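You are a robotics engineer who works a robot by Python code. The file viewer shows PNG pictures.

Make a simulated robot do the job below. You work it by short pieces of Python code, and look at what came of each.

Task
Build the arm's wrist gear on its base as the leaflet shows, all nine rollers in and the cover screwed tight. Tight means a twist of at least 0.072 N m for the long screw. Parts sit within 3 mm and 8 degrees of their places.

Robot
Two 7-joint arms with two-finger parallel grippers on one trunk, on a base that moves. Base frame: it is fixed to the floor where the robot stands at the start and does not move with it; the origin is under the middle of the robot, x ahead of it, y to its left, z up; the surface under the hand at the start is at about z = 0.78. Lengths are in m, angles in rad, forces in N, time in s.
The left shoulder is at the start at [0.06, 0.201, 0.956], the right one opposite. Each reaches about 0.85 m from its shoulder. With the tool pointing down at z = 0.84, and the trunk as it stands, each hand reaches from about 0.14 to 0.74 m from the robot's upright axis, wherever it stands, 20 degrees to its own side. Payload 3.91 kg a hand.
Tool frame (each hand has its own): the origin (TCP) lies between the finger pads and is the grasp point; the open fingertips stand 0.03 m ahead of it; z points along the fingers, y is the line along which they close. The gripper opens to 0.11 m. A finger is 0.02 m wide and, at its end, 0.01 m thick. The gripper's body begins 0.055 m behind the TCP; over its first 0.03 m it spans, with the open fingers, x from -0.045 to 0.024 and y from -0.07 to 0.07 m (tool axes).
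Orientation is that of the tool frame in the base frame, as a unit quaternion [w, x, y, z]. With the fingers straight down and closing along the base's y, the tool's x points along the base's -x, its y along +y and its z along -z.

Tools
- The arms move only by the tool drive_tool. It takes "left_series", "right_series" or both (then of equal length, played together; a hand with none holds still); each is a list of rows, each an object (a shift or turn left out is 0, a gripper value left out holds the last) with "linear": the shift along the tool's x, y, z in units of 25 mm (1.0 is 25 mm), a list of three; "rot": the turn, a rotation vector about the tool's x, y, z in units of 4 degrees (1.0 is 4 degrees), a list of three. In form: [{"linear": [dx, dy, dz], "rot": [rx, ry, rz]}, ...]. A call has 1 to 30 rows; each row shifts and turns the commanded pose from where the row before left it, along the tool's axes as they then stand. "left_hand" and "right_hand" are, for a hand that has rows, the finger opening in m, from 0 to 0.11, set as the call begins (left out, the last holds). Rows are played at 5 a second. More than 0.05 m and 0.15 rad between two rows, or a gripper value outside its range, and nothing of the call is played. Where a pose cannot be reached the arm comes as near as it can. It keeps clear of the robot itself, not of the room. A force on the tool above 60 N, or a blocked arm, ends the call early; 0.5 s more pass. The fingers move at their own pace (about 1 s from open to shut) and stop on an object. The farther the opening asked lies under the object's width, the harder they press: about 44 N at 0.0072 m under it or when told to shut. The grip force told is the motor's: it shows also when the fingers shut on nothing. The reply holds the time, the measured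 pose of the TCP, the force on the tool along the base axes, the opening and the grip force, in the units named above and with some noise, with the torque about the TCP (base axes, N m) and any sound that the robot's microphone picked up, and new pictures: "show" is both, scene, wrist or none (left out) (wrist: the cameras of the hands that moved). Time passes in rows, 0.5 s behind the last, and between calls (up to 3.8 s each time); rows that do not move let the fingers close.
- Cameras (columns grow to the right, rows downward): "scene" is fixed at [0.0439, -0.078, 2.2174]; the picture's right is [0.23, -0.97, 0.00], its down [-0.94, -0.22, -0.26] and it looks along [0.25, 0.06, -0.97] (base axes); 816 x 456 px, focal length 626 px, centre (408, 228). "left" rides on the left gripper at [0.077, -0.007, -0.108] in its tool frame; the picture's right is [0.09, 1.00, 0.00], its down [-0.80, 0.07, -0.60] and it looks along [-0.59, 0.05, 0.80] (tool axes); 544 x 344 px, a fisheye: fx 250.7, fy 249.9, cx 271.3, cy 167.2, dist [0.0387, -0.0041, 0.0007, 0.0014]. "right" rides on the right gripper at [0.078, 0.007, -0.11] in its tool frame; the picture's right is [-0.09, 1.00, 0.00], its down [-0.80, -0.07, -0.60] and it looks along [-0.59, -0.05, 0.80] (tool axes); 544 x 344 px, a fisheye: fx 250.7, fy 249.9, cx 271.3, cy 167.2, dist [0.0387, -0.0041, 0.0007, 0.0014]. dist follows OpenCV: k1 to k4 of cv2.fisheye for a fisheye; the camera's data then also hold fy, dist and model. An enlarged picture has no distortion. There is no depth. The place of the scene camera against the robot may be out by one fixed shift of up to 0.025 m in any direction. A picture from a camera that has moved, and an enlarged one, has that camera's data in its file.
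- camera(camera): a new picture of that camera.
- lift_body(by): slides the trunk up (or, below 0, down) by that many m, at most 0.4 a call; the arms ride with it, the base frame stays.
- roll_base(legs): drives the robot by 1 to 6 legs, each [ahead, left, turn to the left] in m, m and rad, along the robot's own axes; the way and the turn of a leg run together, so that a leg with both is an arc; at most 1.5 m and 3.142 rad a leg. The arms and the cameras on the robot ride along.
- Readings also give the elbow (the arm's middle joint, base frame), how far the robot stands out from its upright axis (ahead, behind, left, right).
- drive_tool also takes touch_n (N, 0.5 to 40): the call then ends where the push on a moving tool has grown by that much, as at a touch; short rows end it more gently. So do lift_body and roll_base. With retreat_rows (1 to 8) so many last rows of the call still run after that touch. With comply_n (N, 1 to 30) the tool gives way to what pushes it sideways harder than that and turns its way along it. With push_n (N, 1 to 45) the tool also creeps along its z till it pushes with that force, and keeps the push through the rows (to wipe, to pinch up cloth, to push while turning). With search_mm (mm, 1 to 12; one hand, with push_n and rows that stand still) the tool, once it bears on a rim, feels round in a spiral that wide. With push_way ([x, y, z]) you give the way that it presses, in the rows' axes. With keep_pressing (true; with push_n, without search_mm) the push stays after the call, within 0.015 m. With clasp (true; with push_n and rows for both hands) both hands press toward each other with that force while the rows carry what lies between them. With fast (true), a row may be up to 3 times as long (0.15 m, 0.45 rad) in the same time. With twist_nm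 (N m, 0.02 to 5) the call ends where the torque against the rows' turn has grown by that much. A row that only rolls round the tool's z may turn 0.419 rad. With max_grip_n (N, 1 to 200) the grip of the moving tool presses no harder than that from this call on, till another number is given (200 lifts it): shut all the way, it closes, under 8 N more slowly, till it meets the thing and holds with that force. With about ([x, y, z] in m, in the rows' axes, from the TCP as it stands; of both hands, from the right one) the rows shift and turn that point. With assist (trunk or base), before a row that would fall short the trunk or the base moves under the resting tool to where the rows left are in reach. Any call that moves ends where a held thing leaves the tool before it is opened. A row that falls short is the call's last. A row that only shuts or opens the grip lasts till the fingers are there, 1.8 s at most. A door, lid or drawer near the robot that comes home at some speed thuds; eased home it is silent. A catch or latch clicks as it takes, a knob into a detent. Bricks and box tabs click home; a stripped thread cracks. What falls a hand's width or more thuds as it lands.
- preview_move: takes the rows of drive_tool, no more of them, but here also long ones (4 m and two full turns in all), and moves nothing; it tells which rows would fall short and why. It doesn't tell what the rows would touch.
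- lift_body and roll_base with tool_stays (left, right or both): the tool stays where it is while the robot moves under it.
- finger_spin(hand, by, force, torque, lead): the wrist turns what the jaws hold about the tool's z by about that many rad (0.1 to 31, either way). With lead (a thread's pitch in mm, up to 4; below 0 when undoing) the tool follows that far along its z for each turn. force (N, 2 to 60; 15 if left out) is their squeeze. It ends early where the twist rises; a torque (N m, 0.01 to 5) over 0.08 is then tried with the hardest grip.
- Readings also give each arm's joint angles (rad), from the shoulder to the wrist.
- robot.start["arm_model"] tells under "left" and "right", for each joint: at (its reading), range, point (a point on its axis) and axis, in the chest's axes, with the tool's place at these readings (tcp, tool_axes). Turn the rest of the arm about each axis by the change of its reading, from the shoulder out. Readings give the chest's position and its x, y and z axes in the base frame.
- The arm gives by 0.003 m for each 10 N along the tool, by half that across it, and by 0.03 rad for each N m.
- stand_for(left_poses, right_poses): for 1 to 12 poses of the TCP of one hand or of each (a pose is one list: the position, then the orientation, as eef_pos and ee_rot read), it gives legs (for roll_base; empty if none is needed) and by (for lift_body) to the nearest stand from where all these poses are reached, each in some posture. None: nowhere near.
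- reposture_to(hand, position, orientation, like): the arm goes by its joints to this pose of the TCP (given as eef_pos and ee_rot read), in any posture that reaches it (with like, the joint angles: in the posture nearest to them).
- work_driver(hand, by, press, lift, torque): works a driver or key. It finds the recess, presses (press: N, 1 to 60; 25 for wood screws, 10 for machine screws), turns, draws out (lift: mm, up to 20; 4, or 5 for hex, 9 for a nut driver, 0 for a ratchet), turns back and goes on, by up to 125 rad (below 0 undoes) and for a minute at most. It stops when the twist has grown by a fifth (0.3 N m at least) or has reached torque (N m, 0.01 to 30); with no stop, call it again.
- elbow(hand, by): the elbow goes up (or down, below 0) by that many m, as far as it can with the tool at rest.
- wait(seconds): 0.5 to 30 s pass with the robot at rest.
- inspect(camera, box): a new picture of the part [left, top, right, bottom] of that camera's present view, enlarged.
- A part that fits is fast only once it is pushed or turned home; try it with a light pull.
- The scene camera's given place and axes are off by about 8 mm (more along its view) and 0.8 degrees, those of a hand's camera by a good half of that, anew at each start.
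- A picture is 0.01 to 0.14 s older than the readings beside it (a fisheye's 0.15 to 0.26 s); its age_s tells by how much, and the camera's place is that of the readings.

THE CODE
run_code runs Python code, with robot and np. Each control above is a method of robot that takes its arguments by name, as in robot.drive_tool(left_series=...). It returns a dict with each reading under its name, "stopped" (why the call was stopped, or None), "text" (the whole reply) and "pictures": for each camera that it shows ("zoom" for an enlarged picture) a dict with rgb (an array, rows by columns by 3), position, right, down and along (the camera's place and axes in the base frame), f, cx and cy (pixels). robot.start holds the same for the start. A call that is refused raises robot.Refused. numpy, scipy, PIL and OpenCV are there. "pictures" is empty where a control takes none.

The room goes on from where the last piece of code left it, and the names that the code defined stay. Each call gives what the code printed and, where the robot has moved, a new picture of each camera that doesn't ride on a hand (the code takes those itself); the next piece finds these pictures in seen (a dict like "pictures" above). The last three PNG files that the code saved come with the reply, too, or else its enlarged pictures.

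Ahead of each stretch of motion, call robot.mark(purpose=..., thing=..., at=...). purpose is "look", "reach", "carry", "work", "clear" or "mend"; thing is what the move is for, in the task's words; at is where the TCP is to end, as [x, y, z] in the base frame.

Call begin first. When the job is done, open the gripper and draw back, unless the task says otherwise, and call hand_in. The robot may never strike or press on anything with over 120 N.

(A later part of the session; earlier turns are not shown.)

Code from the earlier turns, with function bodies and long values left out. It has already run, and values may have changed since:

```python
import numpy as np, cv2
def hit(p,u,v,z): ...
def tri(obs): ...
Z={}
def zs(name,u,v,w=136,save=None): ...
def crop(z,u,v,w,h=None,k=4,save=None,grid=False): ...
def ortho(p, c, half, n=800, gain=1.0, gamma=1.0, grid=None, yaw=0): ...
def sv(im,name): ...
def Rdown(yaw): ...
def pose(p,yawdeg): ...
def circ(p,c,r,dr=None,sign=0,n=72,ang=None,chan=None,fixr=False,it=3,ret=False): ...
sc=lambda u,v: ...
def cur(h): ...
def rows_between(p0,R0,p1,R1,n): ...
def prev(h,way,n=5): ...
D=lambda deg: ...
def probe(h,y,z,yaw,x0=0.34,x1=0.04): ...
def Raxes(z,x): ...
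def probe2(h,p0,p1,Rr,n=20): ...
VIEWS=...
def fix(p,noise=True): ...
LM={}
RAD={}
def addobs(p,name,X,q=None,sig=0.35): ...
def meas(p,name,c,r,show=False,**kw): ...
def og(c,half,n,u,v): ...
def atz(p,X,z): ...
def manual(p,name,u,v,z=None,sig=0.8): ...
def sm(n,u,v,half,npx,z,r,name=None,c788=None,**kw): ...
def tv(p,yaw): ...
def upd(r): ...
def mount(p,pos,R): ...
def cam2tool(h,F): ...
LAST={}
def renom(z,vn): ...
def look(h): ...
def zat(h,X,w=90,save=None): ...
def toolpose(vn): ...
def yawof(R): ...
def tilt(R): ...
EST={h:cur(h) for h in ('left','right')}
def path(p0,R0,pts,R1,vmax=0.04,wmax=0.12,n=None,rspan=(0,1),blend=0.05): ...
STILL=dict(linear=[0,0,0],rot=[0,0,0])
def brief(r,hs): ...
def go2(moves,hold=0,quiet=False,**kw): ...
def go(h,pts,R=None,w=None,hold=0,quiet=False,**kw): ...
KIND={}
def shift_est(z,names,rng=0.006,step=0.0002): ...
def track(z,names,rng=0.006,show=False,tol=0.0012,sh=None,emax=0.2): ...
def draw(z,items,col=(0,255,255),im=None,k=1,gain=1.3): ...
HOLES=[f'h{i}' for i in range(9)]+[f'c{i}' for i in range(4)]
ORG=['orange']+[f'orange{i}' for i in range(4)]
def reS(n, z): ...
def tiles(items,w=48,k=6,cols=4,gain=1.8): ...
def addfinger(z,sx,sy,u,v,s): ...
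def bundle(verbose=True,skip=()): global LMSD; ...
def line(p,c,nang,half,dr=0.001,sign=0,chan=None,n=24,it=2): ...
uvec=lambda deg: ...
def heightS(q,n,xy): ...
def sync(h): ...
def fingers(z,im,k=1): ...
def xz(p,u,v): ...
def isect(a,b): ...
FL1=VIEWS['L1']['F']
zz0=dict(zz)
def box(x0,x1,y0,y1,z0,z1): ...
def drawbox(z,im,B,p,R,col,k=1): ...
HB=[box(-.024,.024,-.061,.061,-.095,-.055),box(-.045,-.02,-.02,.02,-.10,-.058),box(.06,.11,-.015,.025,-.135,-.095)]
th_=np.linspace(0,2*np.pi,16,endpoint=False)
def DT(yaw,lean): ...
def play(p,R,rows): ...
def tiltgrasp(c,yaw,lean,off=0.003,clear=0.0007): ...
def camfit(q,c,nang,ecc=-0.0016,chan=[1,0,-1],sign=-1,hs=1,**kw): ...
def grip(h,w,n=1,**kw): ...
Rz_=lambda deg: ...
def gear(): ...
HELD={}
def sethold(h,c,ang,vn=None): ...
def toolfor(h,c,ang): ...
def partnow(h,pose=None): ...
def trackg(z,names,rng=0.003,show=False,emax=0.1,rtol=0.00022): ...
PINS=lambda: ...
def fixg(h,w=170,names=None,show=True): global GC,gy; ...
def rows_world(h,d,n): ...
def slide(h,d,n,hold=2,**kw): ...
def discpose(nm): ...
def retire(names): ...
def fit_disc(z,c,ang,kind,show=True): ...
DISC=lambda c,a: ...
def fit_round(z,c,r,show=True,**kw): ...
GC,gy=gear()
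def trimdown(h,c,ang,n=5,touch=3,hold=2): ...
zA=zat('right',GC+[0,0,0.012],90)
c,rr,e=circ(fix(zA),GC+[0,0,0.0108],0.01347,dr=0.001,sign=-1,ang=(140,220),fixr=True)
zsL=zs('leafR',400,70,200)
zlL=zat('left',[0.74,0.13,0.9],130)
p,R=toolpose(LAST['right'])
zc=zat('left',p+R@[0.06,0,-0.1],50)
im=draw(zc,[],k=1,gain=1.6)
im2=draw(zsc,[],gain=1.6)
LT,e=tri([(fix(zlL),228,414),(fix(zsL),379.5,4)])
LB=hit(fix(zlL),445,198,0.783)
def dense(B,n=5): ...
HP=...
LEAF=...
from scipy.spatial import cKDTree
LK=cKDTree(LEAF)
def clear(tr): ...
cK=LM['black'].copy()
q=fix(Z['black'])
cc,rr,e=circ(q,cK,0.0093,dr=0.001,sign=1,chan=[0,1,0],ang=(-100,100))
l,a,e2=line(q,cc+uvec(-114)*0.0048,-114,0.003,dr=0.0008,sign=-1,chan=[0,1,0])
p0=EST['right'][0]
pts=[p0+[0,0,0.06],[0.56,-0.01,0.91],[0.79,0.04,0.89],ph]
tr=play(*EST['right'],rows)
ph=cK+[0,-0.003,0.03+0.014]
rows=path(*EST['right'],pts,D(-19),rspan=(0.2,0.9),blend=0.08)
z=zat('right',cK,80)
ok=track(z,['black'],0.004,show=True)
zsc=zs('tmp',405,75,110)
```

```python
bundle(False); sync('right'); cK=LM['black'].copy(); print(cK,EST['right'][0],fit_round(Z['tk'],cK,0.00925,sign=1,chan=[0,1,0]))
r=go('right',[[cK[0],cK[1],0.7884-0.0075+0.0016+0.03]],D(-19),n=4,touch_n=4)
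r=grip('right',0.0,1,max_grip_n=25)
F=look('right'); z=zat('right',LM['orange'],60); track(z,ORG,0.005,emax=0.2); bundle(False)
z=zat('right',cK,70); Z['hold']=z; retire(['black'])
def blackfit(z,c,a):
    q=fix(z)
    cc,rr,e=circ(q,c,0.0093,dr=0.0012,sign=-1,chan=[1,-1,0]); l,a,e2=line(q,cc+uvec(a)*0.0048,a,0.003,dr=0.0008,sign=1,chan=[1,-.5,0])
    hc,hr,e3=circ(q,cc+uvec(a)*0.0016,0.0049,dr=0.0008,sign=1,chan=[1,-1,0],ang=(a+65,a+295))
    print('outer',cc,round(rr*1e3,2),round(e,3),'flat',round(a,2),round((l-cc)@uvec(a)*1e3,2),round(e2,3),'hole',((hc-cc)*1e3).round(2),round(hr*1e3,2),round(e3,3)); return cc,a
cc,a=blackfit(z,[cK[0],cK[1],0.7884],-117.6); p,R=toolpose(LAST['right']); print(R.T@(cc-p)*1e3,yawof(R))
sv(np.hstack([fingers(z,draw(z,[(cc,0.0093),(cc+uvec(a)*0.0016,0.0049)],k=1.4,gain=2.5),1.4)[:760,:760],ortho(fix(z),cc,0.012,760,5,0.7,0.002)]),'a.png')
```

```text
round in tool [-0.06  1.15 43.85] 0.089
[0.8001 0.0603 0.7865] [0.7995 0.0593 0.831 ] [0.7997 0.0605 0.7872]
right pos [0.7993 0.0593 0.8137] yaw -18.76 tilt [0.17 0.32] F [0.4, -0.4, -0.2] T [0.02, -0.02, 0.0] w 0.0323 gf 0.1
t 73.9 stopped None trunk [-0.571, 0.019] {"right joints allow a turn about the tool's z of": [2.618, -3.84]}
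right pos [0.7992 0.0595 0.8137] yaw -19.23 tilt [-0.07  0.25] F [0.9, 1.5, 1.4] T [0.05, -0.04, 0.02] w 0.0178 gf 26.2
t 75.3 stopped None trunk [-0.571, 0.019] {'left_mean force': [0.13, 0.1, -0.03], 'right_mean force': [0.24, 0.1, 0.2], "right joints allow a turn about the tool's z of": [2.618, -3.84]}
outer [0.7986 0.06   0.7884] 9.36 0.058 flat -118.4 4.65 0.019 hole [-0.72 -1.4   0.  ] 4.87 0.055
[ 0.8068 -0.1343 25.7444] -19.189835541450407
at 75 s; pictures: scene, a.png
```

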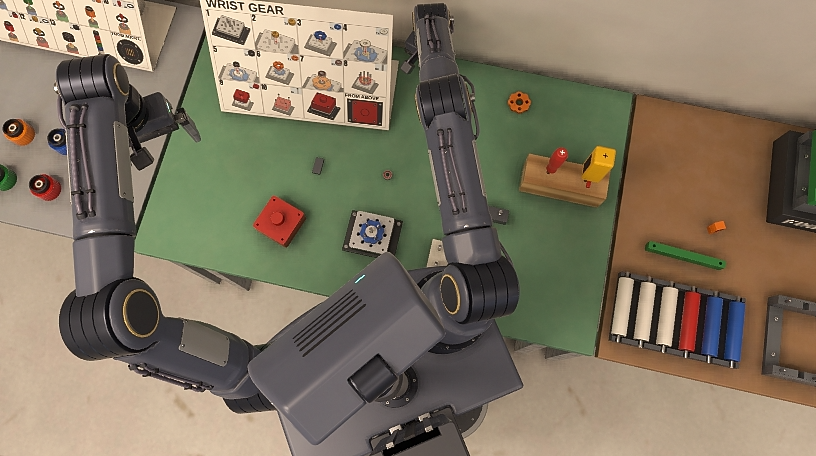

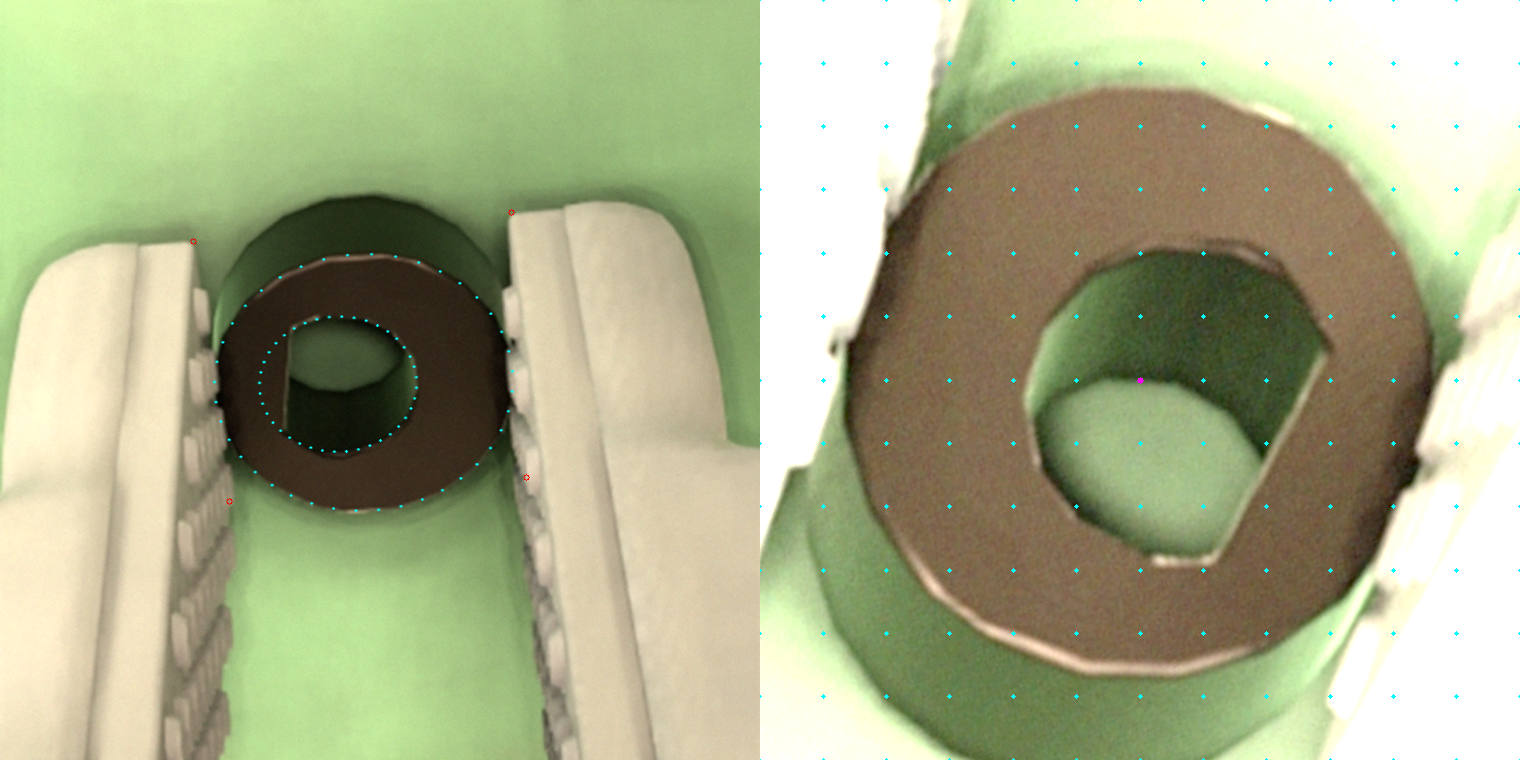

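```python
sethold('right',cc,a); sync('right'); p0=EST['right'][0]; GC,gy=gear()
ph,Rh=toolfor('right',GC+[0,0.0016,0.0075+0.030+0.010],-90+gy)
pts=[p0+[-0.008,-0.025,0.09],[0.56,0.01,0.92],ph+[0.01,-0.004,0.028],ph]
rows=path(*EST['right'],pts,Rh,rspan=(0.05,0.8),blend=0.06); print(len(rows),clear(play(*EST['right'],rows)))
robot.mark(purpose='carry',thing='black cam',at=[float(x) for x in ph-[0,0,0.02]])
r=go('right',pts,Rh,rspan=(0.05,0.8),blend=0.06,hold=3)
z=fixg('right',190); c,a,t=partnow('right'); zA=zat('right',c,80)
sv(draw(zA,[(c,0.0093),(c+uvec(a)*0.0016,0.0049),(GC+[0,0,0.03],0.0044)]+PINS(),k=1.4,gain=2),'a.png')
```

```text
21 wall 0.016 leaflet 0.014
right pos [0.3611 0.1004 0.8867] yaw 9.52 tilt [0.21 0.25] F [-0.6, 0.0, -0.3] T [0.01, -0.04, -0.02] w 0.0178 gf 25.5
t 80.8 stopped None trunk [-0.571, 0.019] {'left_mean force': [0.29, 0.02, 0.22], 'right_mean force': [0.06, -0.12, -0.19], "right joints allow a turn about the tool's z of": [3.142, -5.061]}
R32 ok ['h5', 'h6', 'h7', 'h8', 'c0', 'c2', 'c3'] rej ['h0', 'h1', 'h2', 'h3', 'h4', 'c1'] shift [ 0.  -0.8  0. ]
part [ 0.16  2.32 45.06] -89.75 [-0.38 -0.14]
at 81 s; pictures: scene, a.png
```

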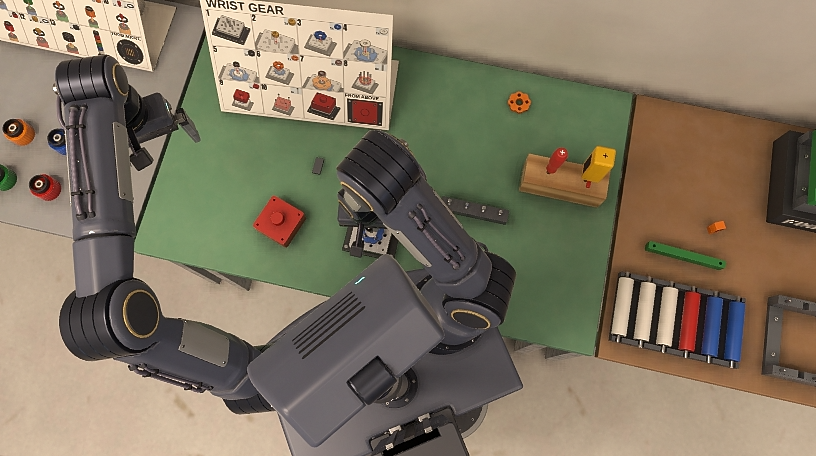

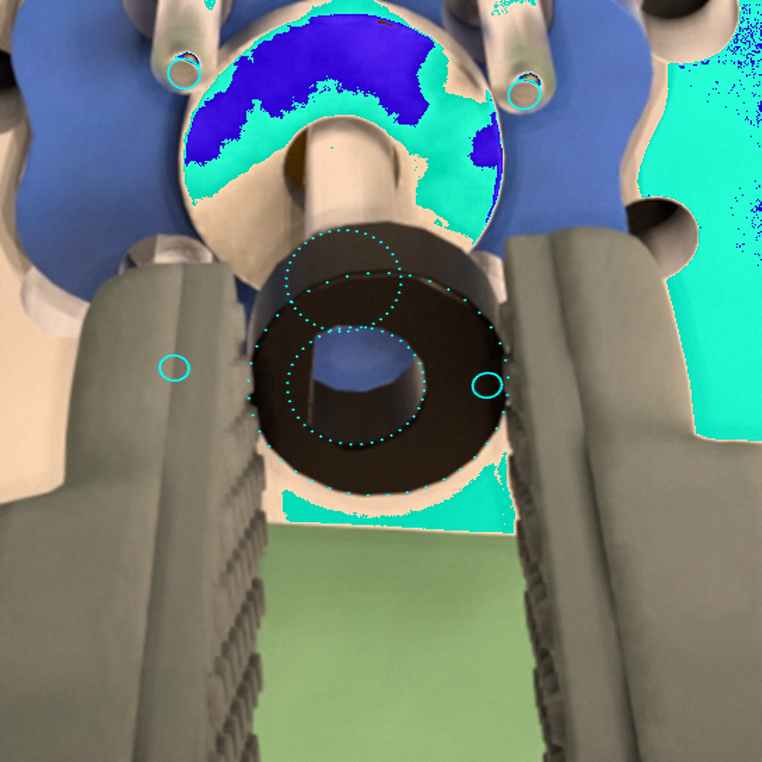

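```python
sync('right'); pt,Rt=toolfor('right',GC+[0,0.0017,0.0075+0.0318],-90+gy)
r=go('right',[pt],Rt,n=3,hold=2)
z=fixg('right',190)
```

```text
right pos [0.3614 0.0991 0.8812] yaw 8.83 tilt [-0.35  0.09] F [0.9, -0.6, -0.3] T [-0.01, -0.02, 0.01] w 0.0178 gf 25.8
t 81.9 stopped None trunk [-0.571, 0.019] {'left_mean force': [-0.05, -0.06, 0.13], 'right_mean force': [0.06, 0.26, 0.05], "right joints allow a turn about the tool's z of": [3.142, -5.061]}
R33 ok ['h5', 'h6', 'h7', 'h8', 'c0', 'c2', 'c3'] rej ['h0', 'h1', 'h2', 'h3', 'h4', 'c1'] shift [-0.8 -0.4  0. ]
part [ 0.35  0.43 39.16] -90.35 [0.19 0.06]
at 82 s; pictures: scene, 359_zoom.png
```

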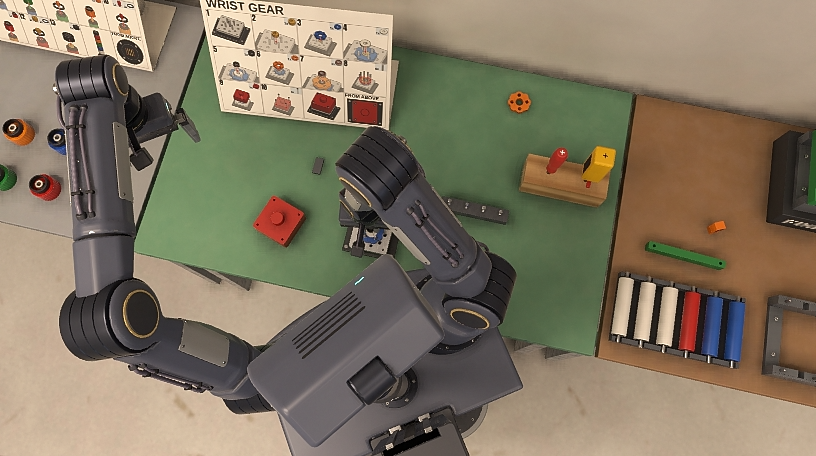

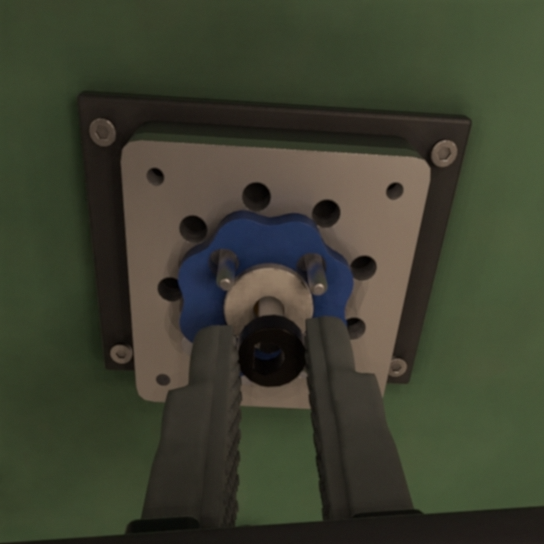

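```python
def shiftto(h,c,n=2,hold=1,**kw):
    sync(h); d=np.array(c,float)-partnow(h)[0]; return slide(h,d,n,hold,**kw)
r=shiftto('right',GC+[0,0.0016,0.0386],1,1)
z=fixg('right',190)
```

```text
right pos [0.3599 0.0993 0.8824] yaw 8.83 tilt [-0.24  0.1 ] F [0.5, -0.2, -0.6] T [-0.01, -0.02, 0.02] w 0.0178 gf 25.4
t 82.5 stopped None trunk [-0.571, 0.019] {"right joints allow a turn about the tool's z of": [3.142, -5.061]}
R34 ok ['h5', 'h6', 'h7', 'h8', 'c2', 'c3'] rej ['h0', 'h1', 'h2', 'h3', 'h4', 'c0', 'c1'] shift [-1.2  0.2  0. ]
part [ 0.35  0.37 39.48] -90.34 [0.1  0.03]
at 83 s; pictures: scene, 363_zoom.png
```

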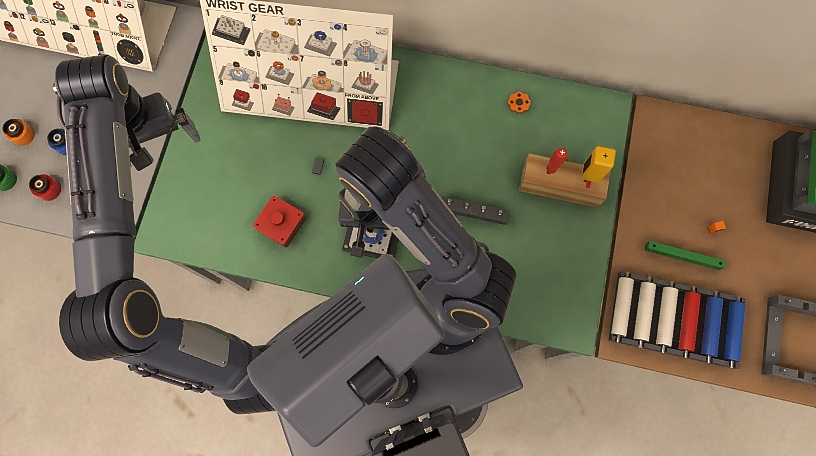

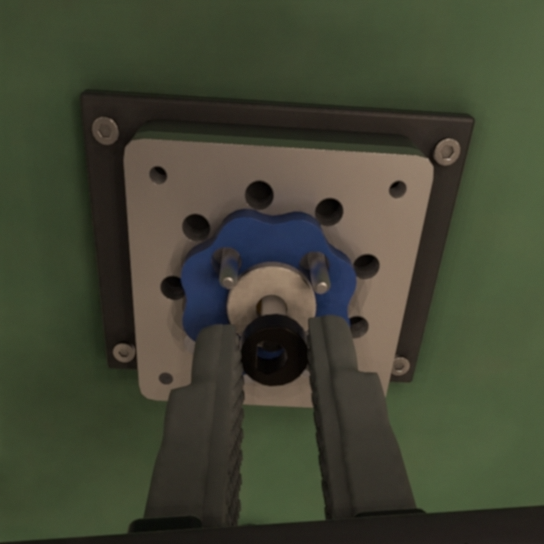

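```python
print(VIEWS[LAST['right']]['F']['age_s'])
r=upd(robot.wait(seconds=0.6)); brief(r,['right'])
z=fixg('right',190)
```

```text
0.204
right pos [0.3616 0.0997 0.8807] yaw 8.83 tilt [-0.25  0.21] F [0.1, 0.5, -0.9] T [0.01, 0.0, 0.01] w 0.0178 gf 25.7
t 83.1 stopped None trunk [-0.571, 0.019] {'left_mean force': [0.08, 0.01, -0.17], 'right_mean force': [0.17, -0.01, -0.23]}
R35 ok ['h5', 'h6', 'h7', 'h8', 'c0', 'c2', 'c3'] rej ['h0', 'h1', 'h2', 'h3', 'h4', 'c1'] shift [-0.2 -0.2  0. ]
part [ 0.79  0.97 38.53] -90.35 [ 0.16 -0.08]
at 83 s; pictures: scene, 367_zoom.png
```

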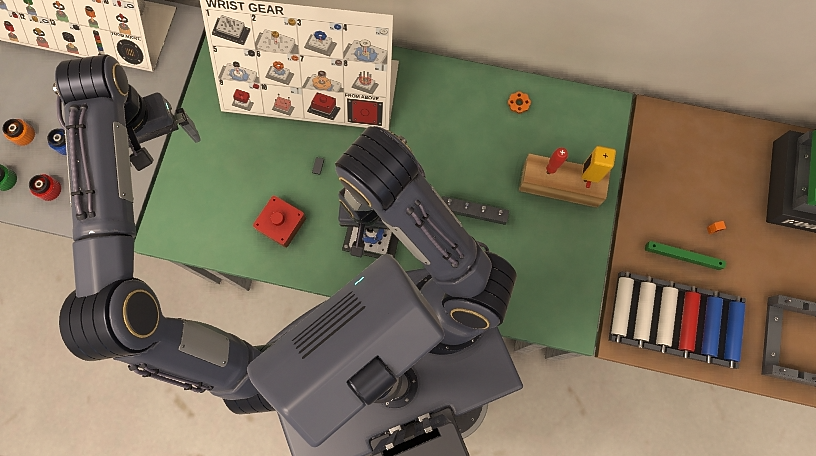

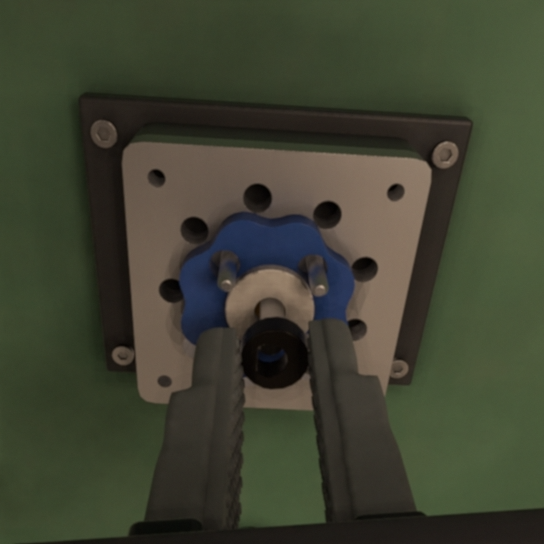

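```python
r=shiftto('right',GC+[0.0001,0.0015,0.0385],2,2)
z=fixg('right',190); print(r['right_joint angles'])
```

```text
right pos [0.3612 0.1001 0.8809] yaw 8.83 tilt [-0.25  0.21] F [0.2, -0.5, -0.4] T [0.0, 0.0, -0.01] w 0.0178 gf 25.9
t 84.0 stopped None trunk [-0.571, 0.019] {'left_mean force': [-0.29, -0.3, -0.28], 'right_mean force': [0.0, -0.33, -0.27], "right joints allow a turn about the tool's z of": [3.142, -5.061]}
R36 ok ['h5', 'h6', 'h7', 'h8', 'c0', 'c2', 'c3'] rej ['h0', 'h1', 'h2', 'h3', 'h4', 'c1'] shift [ 0.  -0.6  0. ]
part [-0.21  2.   39.15] -90.34 [ 0.14 -0.04]
[-0.81, 0.888, -0.449, 2.243, 0.175, 0.234, 0.766]
at 84 s; pictures: scene, 371_zoom.png
```

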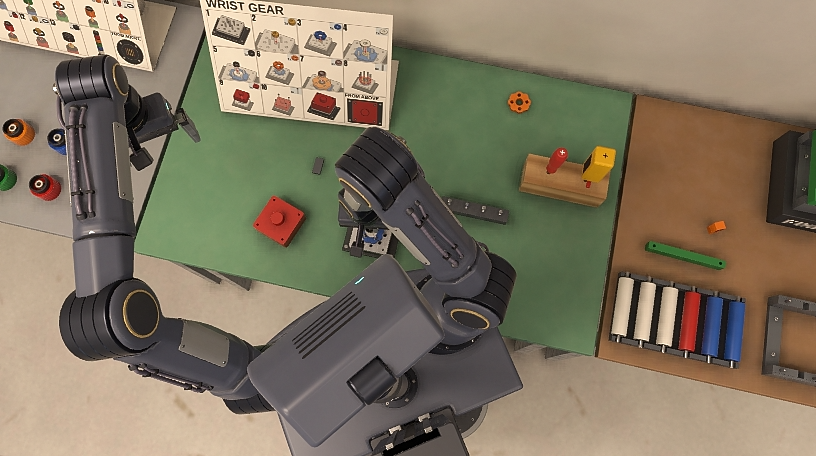

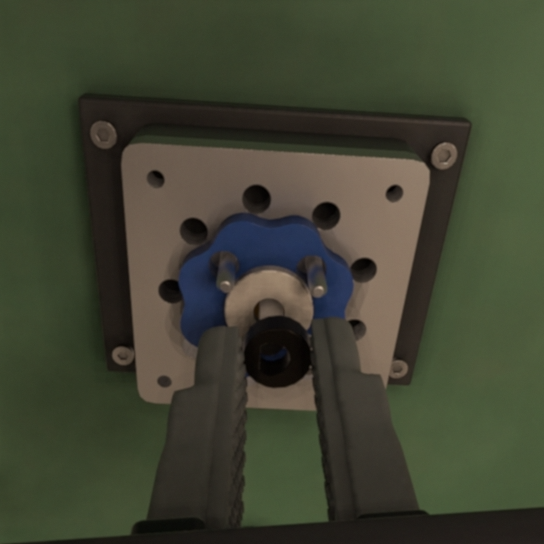

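```python
sync('right')
rows=rows_world('right',[0.0001,-0.00025,-0.001],1)+rows_world('right',[0,0,-0.003],3)+rows_world('right',[0,0,-0.0072],4)+[STILL]*2
r=upd(robot.drive_tool(right_series=rows,touch_n=3)); brief(r,['right'])
z=fixg('right',190); c,a,t=partnow('right'); zA=zat('right',c,80)
sv(draw(zA,[(GC+[0,0,0.03],0.0044)]+PINS(),k=1.2,gain=2.0),'a.png')
```

```text
right pos [0.3613 0.0996 0.8703] yaw 8.83 tilt [-0.25  0.21] F [0.8, 0.1, -0.2] T [0.03, -0.01, 0.01] w 0.0178 gf 25.7
t 86.2 stopped None trunk [-0.571, 0.019] {'left_mean force': [0.15, -0.43, 0.07], 'right_mean force': [0.5, 0.21, 0.02], "right joints allow a turn about the tool's z of": [3.316, -5.061]}
R37 ok ['h5', 'h6', 'h7', 'h8', 'c0', 'c2', 'c3'] rej ['h0', 'h1', 'h2', 'h3', 'h4', 'c1'] shift [0. 0. 0.]
part [-0.16  1.24 28.16] -90.36 [ 0.14 -0.06]
at 86 s; pictures: scene, a.png
```

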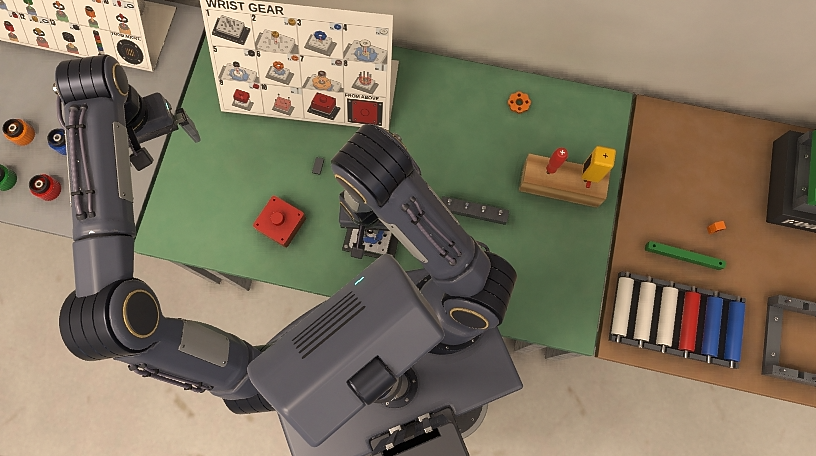

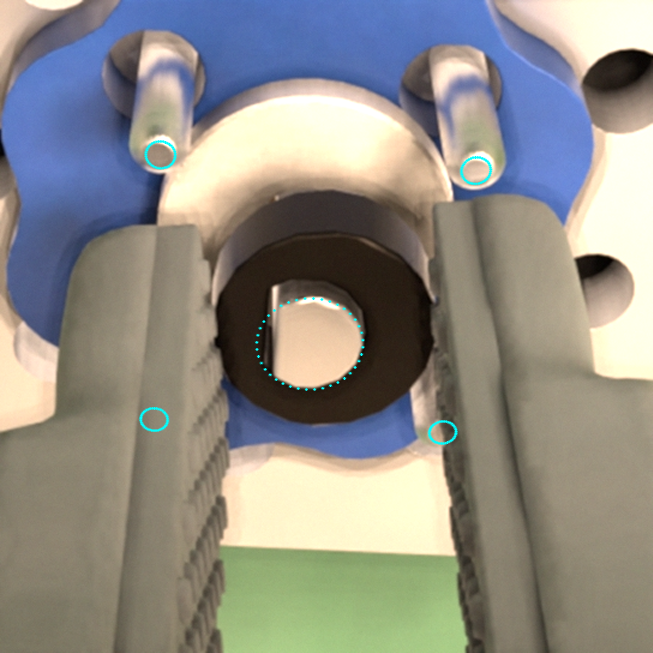

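```python
robot.mark(purpose='clear',thing='black cam',at=[0.361,0.1,0.91])
sync('right'); r=grip('right',0.030,2); HELD.pop('right')
z=fixg('right',190); zA=zat('right',GC+[0,0,0.018],80)
c,rr,e=circ(fix(zA),GC+[0,0.0016,0.0183],0.00933,dr=0.001,sign=1,ang=(-60,60),fixr=True); print((c-GC)*1e3,e)
sv(draw(zA,[(GC+[0,0.0016,0.0183],0.0093),(GC+[0,0.0016,0.0108],0.0093)],k=1.2,gain=1.7),'a.png')
```

```text
right pos [0.3609 0.0992 0.8698] yaw 8.83 tilt [-0.24  0.1 ] F [0.3, 0.2, 0.0] T [0.02, -0.01, 0.0] w 0.0297 gf 0.0
t 87.0 stopped None trunk [-0.571, 0.019] {'left_mean force': [0.4, 0.02, -0.2], 'right_mean force': [0.35, 0.28, 0.32], "right joints allow a turn about the tool's z of": [3.316, -5.061]}
R38 ok ['h6', 'h7', 'h8', 'c2', 'c3'] rej ['h0', 'h1', 'h2', 'h3', 'h4', 'h5', 'c0', 'c1'] shift [0.2 0.  0. ]
[ 0.6505  1.569  18.3   ] 0.0695216743157234
at 87 s; pictures: scene, a.png
```

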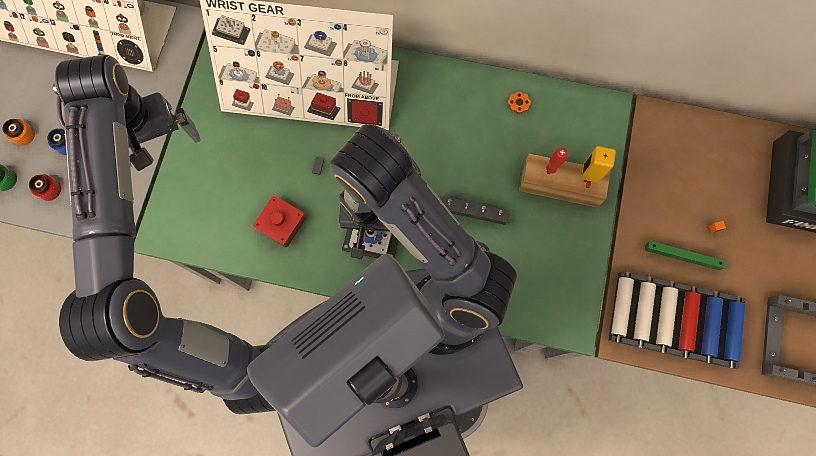

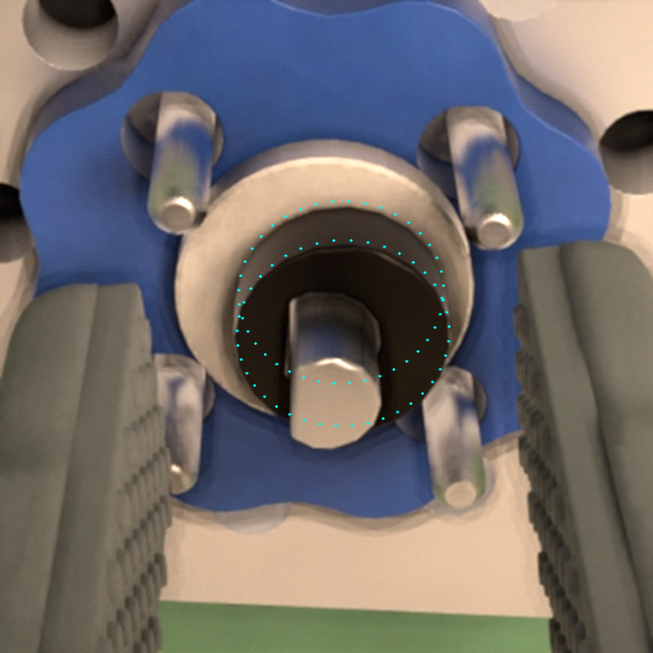

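```python
cO,aO,_=discpose('orange'); print(cO,aO)
sync('right'); p0=EST['right'][0]; ph=cO+[0,0,0.03+0.014]; Rh=D(aO-22.5)
pts=[p0+[0,0,0.045],[cO[0]-0.04,cO[1]+0.02,0.91],ph]
rows=path(*EST['right'],pts,Rh,rspan=(0.1,0.9),blend=0.06); print(len(rows),clear(play(*EST['right'],rows)))
robot.mark(purpose='reach',thing='orange disc',at=[float(cO[0]),float(cO[1]),0.812])
r=go('right',pts,Rh,w=0.066,rspan=(0.1,0.9),blend=0.06,hold=3)
F=look('right'); z=zat('right',cO,130); ok=track(z,ORG,0.005,show=True); bundle(False); GC,gy=gear()
p,R=toolpose(LAST['right']); print(p,yawof(R),tilt(R),discpose('orange'))
zg=zs('g',374,232,70); zg['view']='S'
c,rr,e=circ(fix(zg),GC+[0,0.0016,0.0183],0.00933,dr=0.001,sign=1,ang=(-40,130),fixr=True); print((c-GC)*1e3,e)
sv(np.hstack([fingers(z,draw(z,ok,k=1.3),1.3),ortho(fix(zg),GC+[0,0,0.0183],0.02,707,1.5,0.8,0.002)]),'a.png')
```

```text
[ 0.7704 -0.1769  0.788 ] 12.22048459049154
22 wall 0.046 leaflet 0.166
right pos [ 0.7723 -0.174   0.8326] yaw -9.98 tilt [0.01 0.11] F [-0.3, 0.8, -0.1] T [0.01, -0.02, 0.0] w 0.0657 gf 0.0
t 92.7 stopped None trunk [-0.571, 0.019] {'left_mean force': [0.08, 0.13, -0.01], 'right_mean force': [0.11, -0.06, 0.0], "right joints allow a turn about the tool's z of": [3.316, -3.491]}
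R39 orange [1.64 1.59 0.  ] 9.93 0.046 
R39 orange0 [1.75 1.63 0.  ] 4.48 0.061 
R39 orange1 [1.6  1.71 0.  ] 4.49 0.056 
R39 orange2 [1.51 1.56 0.  ] 4.49 0.048 
R39 orange3 [1.71 1.46 0.  ] 4.5 0.054 
[ 0.7719 -0.176   0.8329] -10.129081233026591 [0.0389 0.0627] (array([ 0.7706, -0.1767,  0.7881]), np.float64(12.278095015006954), array([18.5113, 18.5103, 18.509 , 18.5288]))
[-0.0258  1.6767 18.3   ] 0.03623555524298952
at 93 s; pictures: scene, a.png
```

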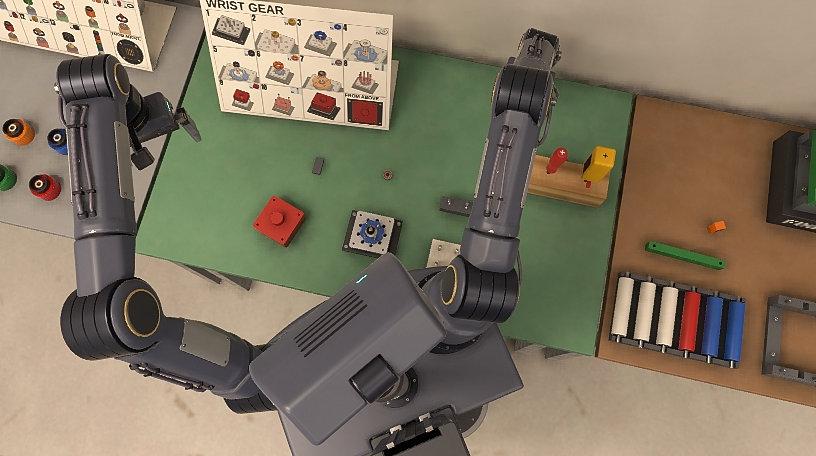

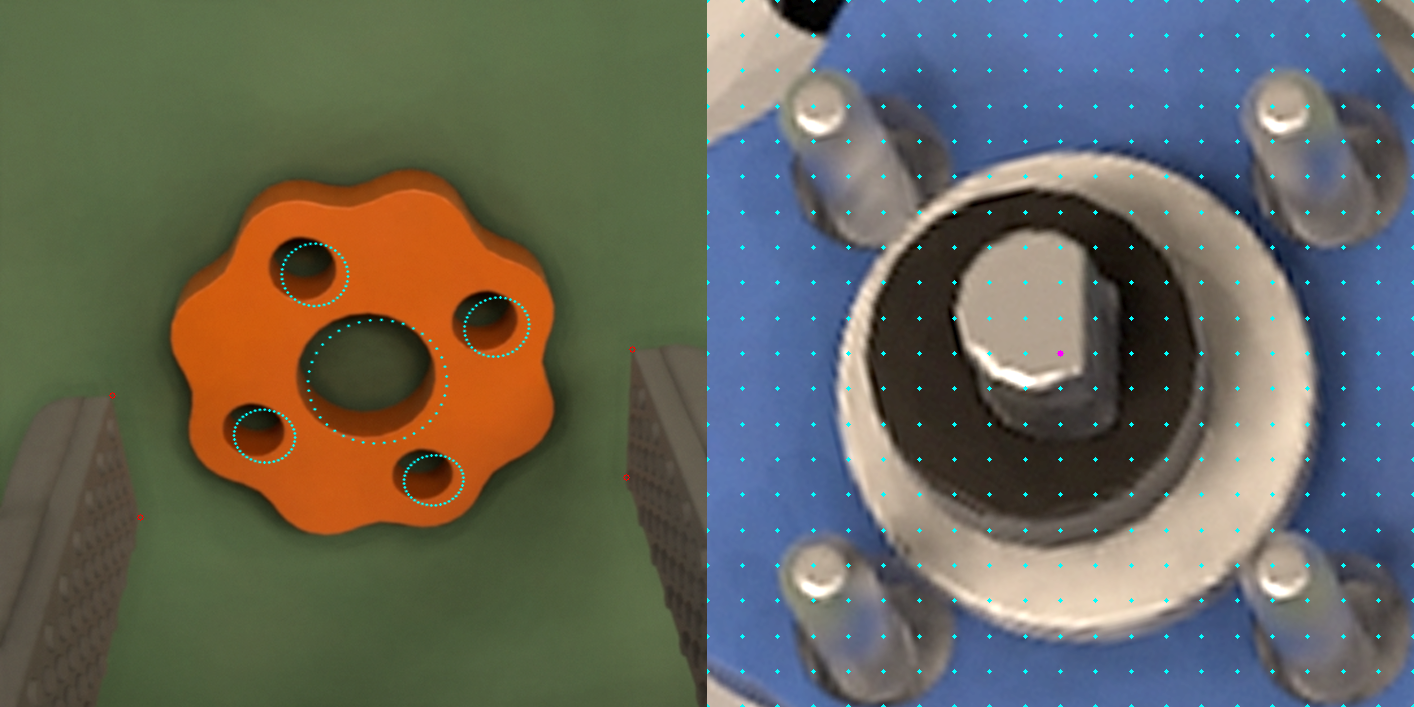

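```python
cO,aO,_=discpose('orange'); sync('right')
r=go('right',[[cO[0],cO[1],cO[2]-0.0075+0.0015+0.03]],None,n=4,touch_n=4)
r=grip('right',0.0,1,max_grip_n=25)
F=look('right'); z=zat('right',cO,120); retire(ORG)
c,a=fit_disc(z,cO,aO,KIND['orange']); sethold('right',c,a); print(HELD['right'][0]*1e3); H1=HELD['right'][0].copy()
assert 0.05<r['right_grip_width']<0.055
sync('right'); p0=EST['right'][0]
ph,Rh=toolfor('right',GC+[0,0.0016,0.0075+0.034],45+gy)
robot.mark(purpose='carry',thing='orange disc',at=[float(x) for x in ph-[0,0,0.023]])
r=go('right',[p0+[-0.015,0.01,0.11],ph+[0.015,-0.01,0.035],ph],Rh,rspan=(0.1,0.9),hold=3)
z=fixg('right',190); c,a,t=partnow('right'); c,a=fit_disc(zat('right',c,120),c,a,KIND['orange']); sethold('right',c,a); print(HELD['right'][0]*1e3,(c-GC)*1e3)
sv(draw(z,[(LM[n],RAD[n]) for n in HOLES]+PINS()+DISC(c,a),k=1.6),'a.png')
```

```text
right pos [ 0.7697 -0.1759  0.8122] yaw -9.98 tilt [0.01 0.11] F [0.2, -1.0, 0.2] T [-0.03, 0.0, -0.03] w 0.0657 gf 0.0
t 94.1 stopped None trunk [-0.571, 0.019] {"right joints allow a turn about the tool's z of": [3.316, -3.491]}
right pos [ 0.7699 -0.1763  0.8122] yaw -10.10 tilt [-0.33  0.14] F [0.7, 1.0, -0.4] T [0.03, 0.02, 0.02] w 0.0524 gf 21.7
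t 95.3 stopped None trunk [-0.571, 0.019] {'left_mean force': [-0.24, 0.0, -0.04], 'right_mean force': [-0.2, 0.03, 0.09], "right joints allow a turn about the tool's z of": [3.316, -3.491]}
disc [ 0.7707 -0.1763  0.7887] 12.45 r0 9.86 c0-m [ 0.02 -0.01  0.  ] rad [18.49 18.5  18.54 18.48] [0.05  0.058 0.044 0.044]
[-1.1104 -0.0962 23.937 ]
right pos [0.3598 0.1018 0.8786] yaw 22.48 tilt [-0.07 -0.25] F [-0.3, -0.1, -0.8] T [0.03, -0.02, -0.01] w 0.0524 gf 21.5
t 101.2 stopped None trunk [-0.571, 0.019] {'left_mean force': [0.09, 0.05, -0.08], 'right_mean force': [-0.06, -0.13, -0.48], "right joints allow a turn about the tool's z of": [3.491, -4.887]}
R41 ok ['h6', 'h7', 'h8', 'c2', 'c3'] rej ['h0', 'h1', 'h2', 'h3', 'h4', 'h5', 'c0', 'c1'] shift [-0.2  0.   0. ]
part [-0.26  3.19 38.64] 45.1 [-0.31  0.16]
disc [0.36   0.1013 0.8554] 45.13 r0 9.88 c0-m [0.06 0.01 0.  ] rad [18.51 18.52 18.49 18.52] [0.049 0.032 0.035 0.048]
[-1.0059 -0.1282 23.8032] [-0.3429  3.1178 38.7724]
at 101 s; pictures: scene, a.png
```

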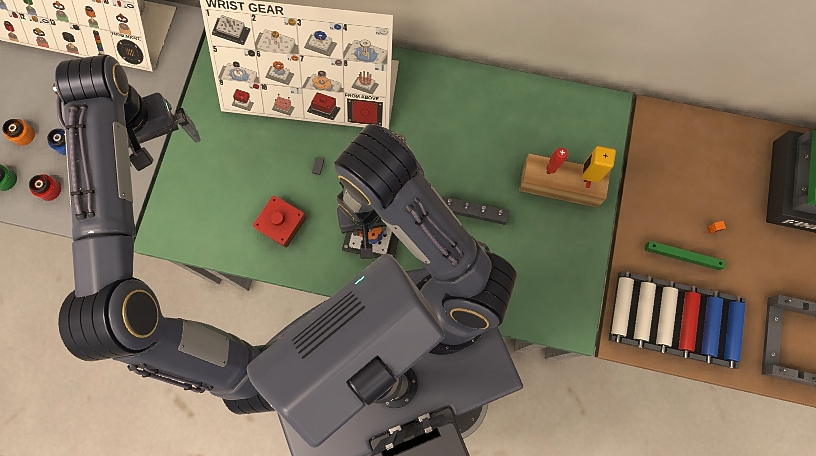

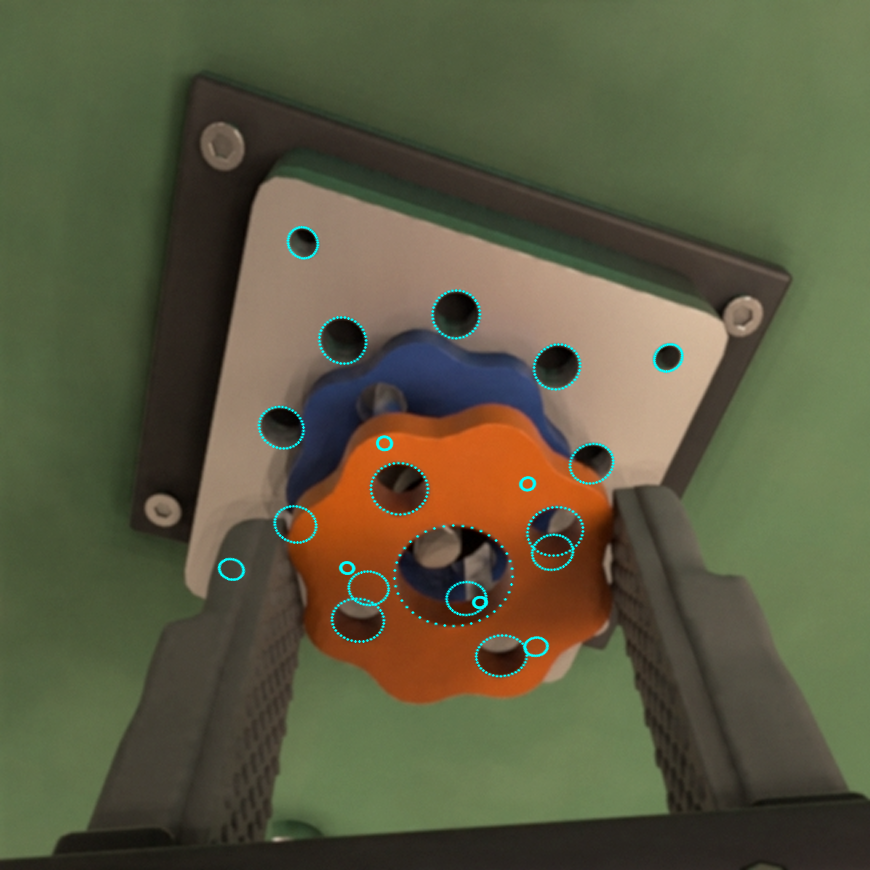

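```python
def trimslide(h,c,n=5,touch=3,hold=2,first=0.0):
    sync(h); d=np.array(c,float)-partnow(h)[0]
    rows=rows_world(h,[d[0],d[1],-first],1)+rows_world(h,[0,0,d[2]+first],n)+[STILL]*hold
    r=upd(robot.drive_tool(**{h+'_series':rows},touch_n=touch)); EST[h]=(cur(h)[0] if r['stopped'] else EST[h][0]+d,EST[h][1]); brief(r,[h]); return r
r=trimslide('right',GC+[0,0.0015,0.0075+0.0195],5,first=0.002)
z=fixg('right',200); c,a,t=partnow('right'); zA=zat('right',c,110)
sv(draw(zA,PINS()+DISC(c,a)+[(GC+[0,0.0017,0.0183],0.0093)],k=1.4,gain=1.6),'a.png')
```

```text
right pos [0.3604 0.0984 0.8687] yaw 22.48 tilt [ 0.04 -0.22] F [0.4, 0.3, 1.9] T [0.03, -0.03, 0.0] w 0.0524 gf 21.7
t 103.1 stopped stopped in row 7 (right hand): the force on the tool changed by as much as was asked; the commanded pose now lies on the row's line, as far along as the tool got trunk [-0.571, 0.019] {"right joints allow a turn about the tool's z of": [3.491, -4.887], 'stopped in row 7 (right hand)': "the force on the tool changed by as much as was asked; the commanded pose now lies on the row's line, as far along as the tool got"}
R42 ok ['h0', 'h6', 'h7', 'h8', 'c2', 'c3'] rej ['h1', 'h2', 'h3', 'h4', 'h5', 'c0', 'c1'] shift [ 0.  -0.2  0. ]
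part [ 0.93  0.78 27.93] 45.12 [-0.09 -0.04]
at 103 s; pictures: scene, a.png
```

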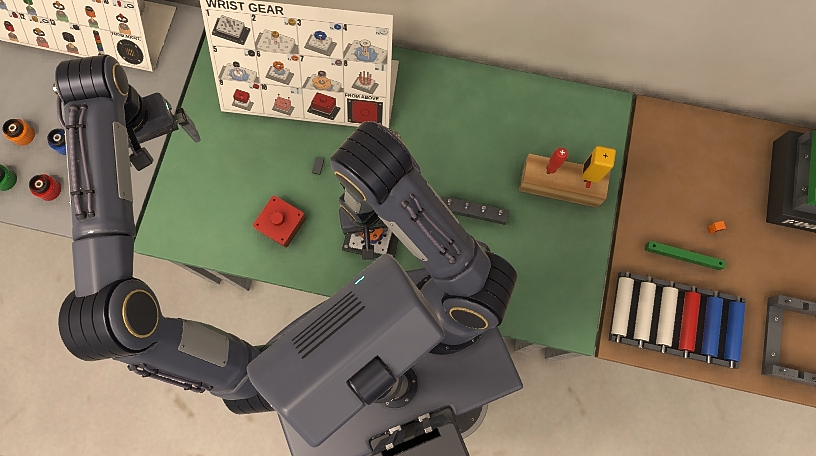

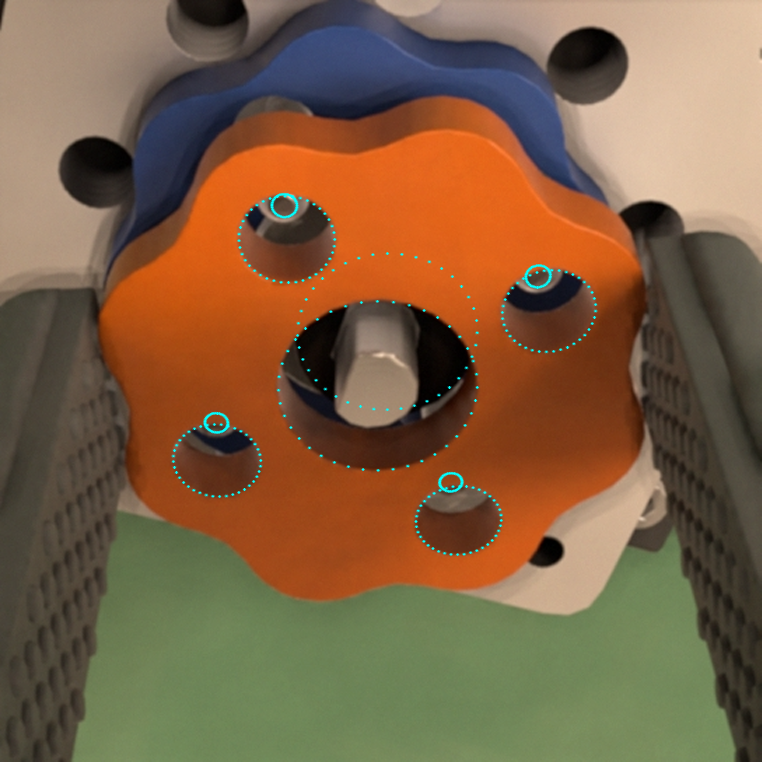

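```python
zB=zat('right',GC+[0,0,0.022],50)
im=draw(zB,[(GC+[0,0.0017,0.0183],0.0093)],k=1.6,gain=2.6); draw(zB,[(GC+[-0.00045,0.00145,0.0203],0.0093)],col=(255,0,255),im=im,k=1.6); draw(zB,[(GC+[0,0,0.03],0.0044),(c-[0,0,0.0075],0.00985)],col=(255,255,0),im=im,k=1.6)
sv(im,'a.png')
FL=look('left'); zl_=zat('left',GC+[0,0,0.02],30); sv(draw(zl_,[],k=1.5,gain=1.5),'b.png')
```

```text
at 103 s; pictures: a.png, b.png
```

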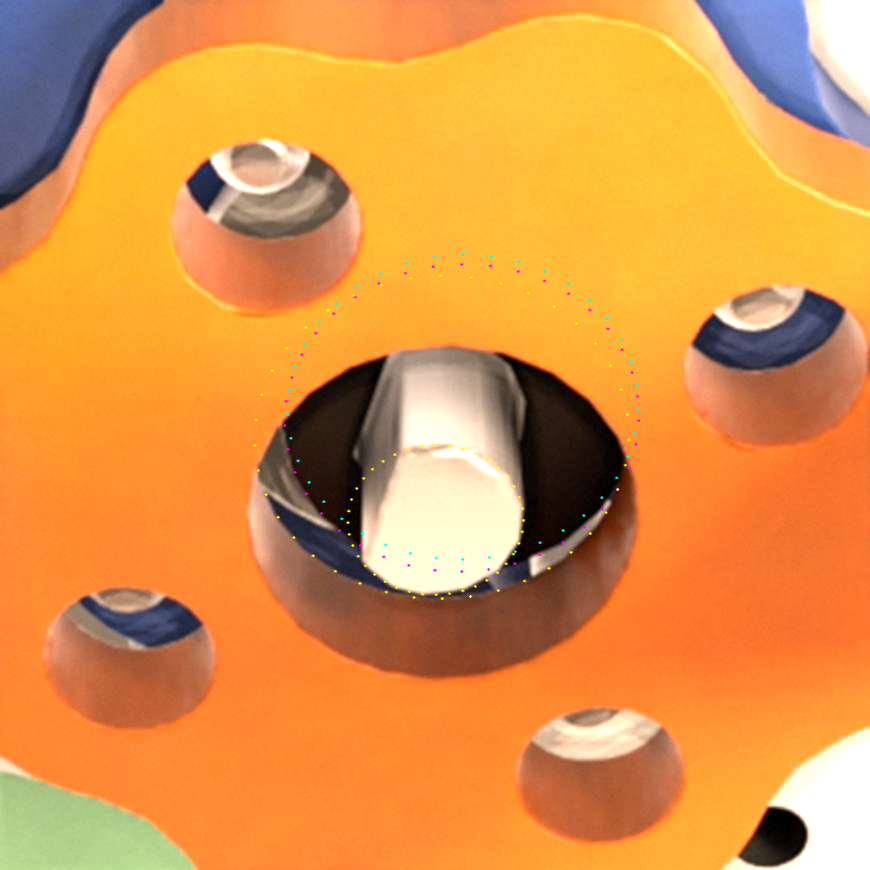

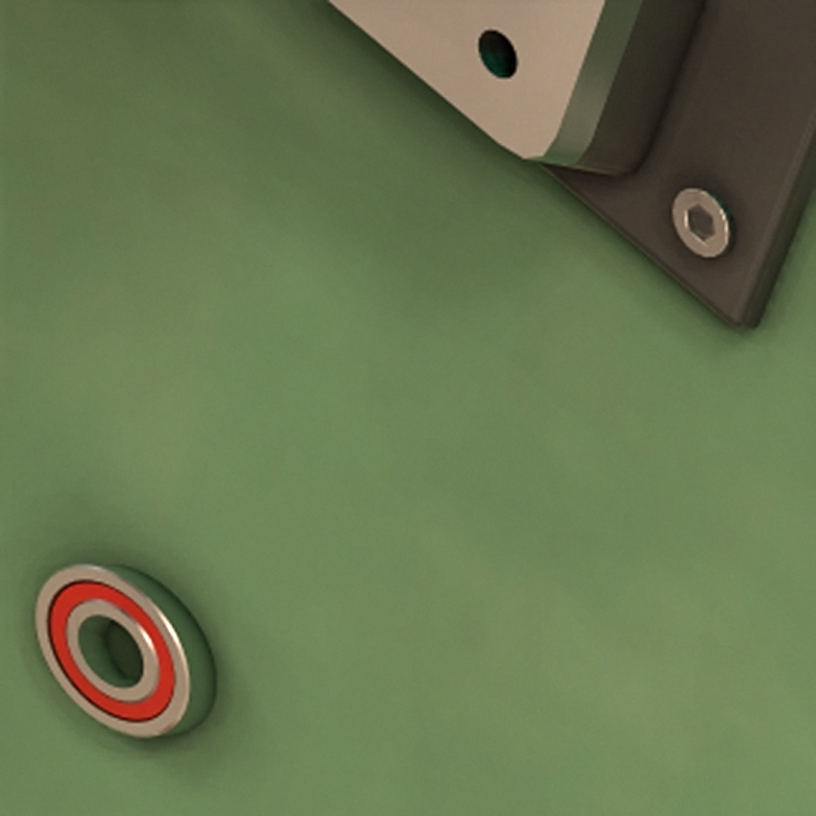

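```python
sync('right'); d=GC+[-0.0001,0.0014,0.0288]-partnow('right')[0]
rows=rows_world('right',[d[0]*.3,d[1]*.3,d[2]],1)+rows_world('right',[d[0]*.7,d[1]*.7,0],1)+[STILL]*2
r=upd(robot.drive_tool(right_series=rows)); brief(r,['right'])
z=fixg('right',200); c,a,t=partnow('right')
zB=zat('right',GC+[0,0,0.022],50)
im=draw(zB,[(GC+[0,0.0017,0.0183],0.0093)],k=1.6,gain=2.6); draw(zB,[(GC+[-0.00045,0.00145,0.0203],0.0093)],col=(255,0,255),im=im,k=1.6); draw(zB,[(GC+[0,0,0.03],0.0044),(c-[0,0,0.0075],0.00985)],col=(255,255,0),im=im,k=1.6)
sv(im,'a.png')
```

```text
right pos [0.3587 0.0989 0.8682] yaw 22.48 tilt [-0.07 -0.25] F [-0.1, -0.4, -0.5] T [0.01, -0.02, 0.02] w 0.0524 gf 21.8
t 104.0 stopped None trunk [-0.571, 0.019] {'left_mean force': [-0.32, -0.08, 0.16], 'right_mean force': [-0.02, -0.38, 0.29], "right joints allow a turn about the tool's z of": [3.491, -4.887]}
R43 ok ['h0', 'h6', 'h7', 'h8', 'c2', 'c3'] rej ['h1', 'h2', 'h3', 'h4', 'h5', 'c0', 'c1'] shift [-0.8 -0.2  0. ]
part [-0.14  1.   28.64] 45.07 [-0.02  0.  ]
at 104 s; pictures: scene, a.png
```

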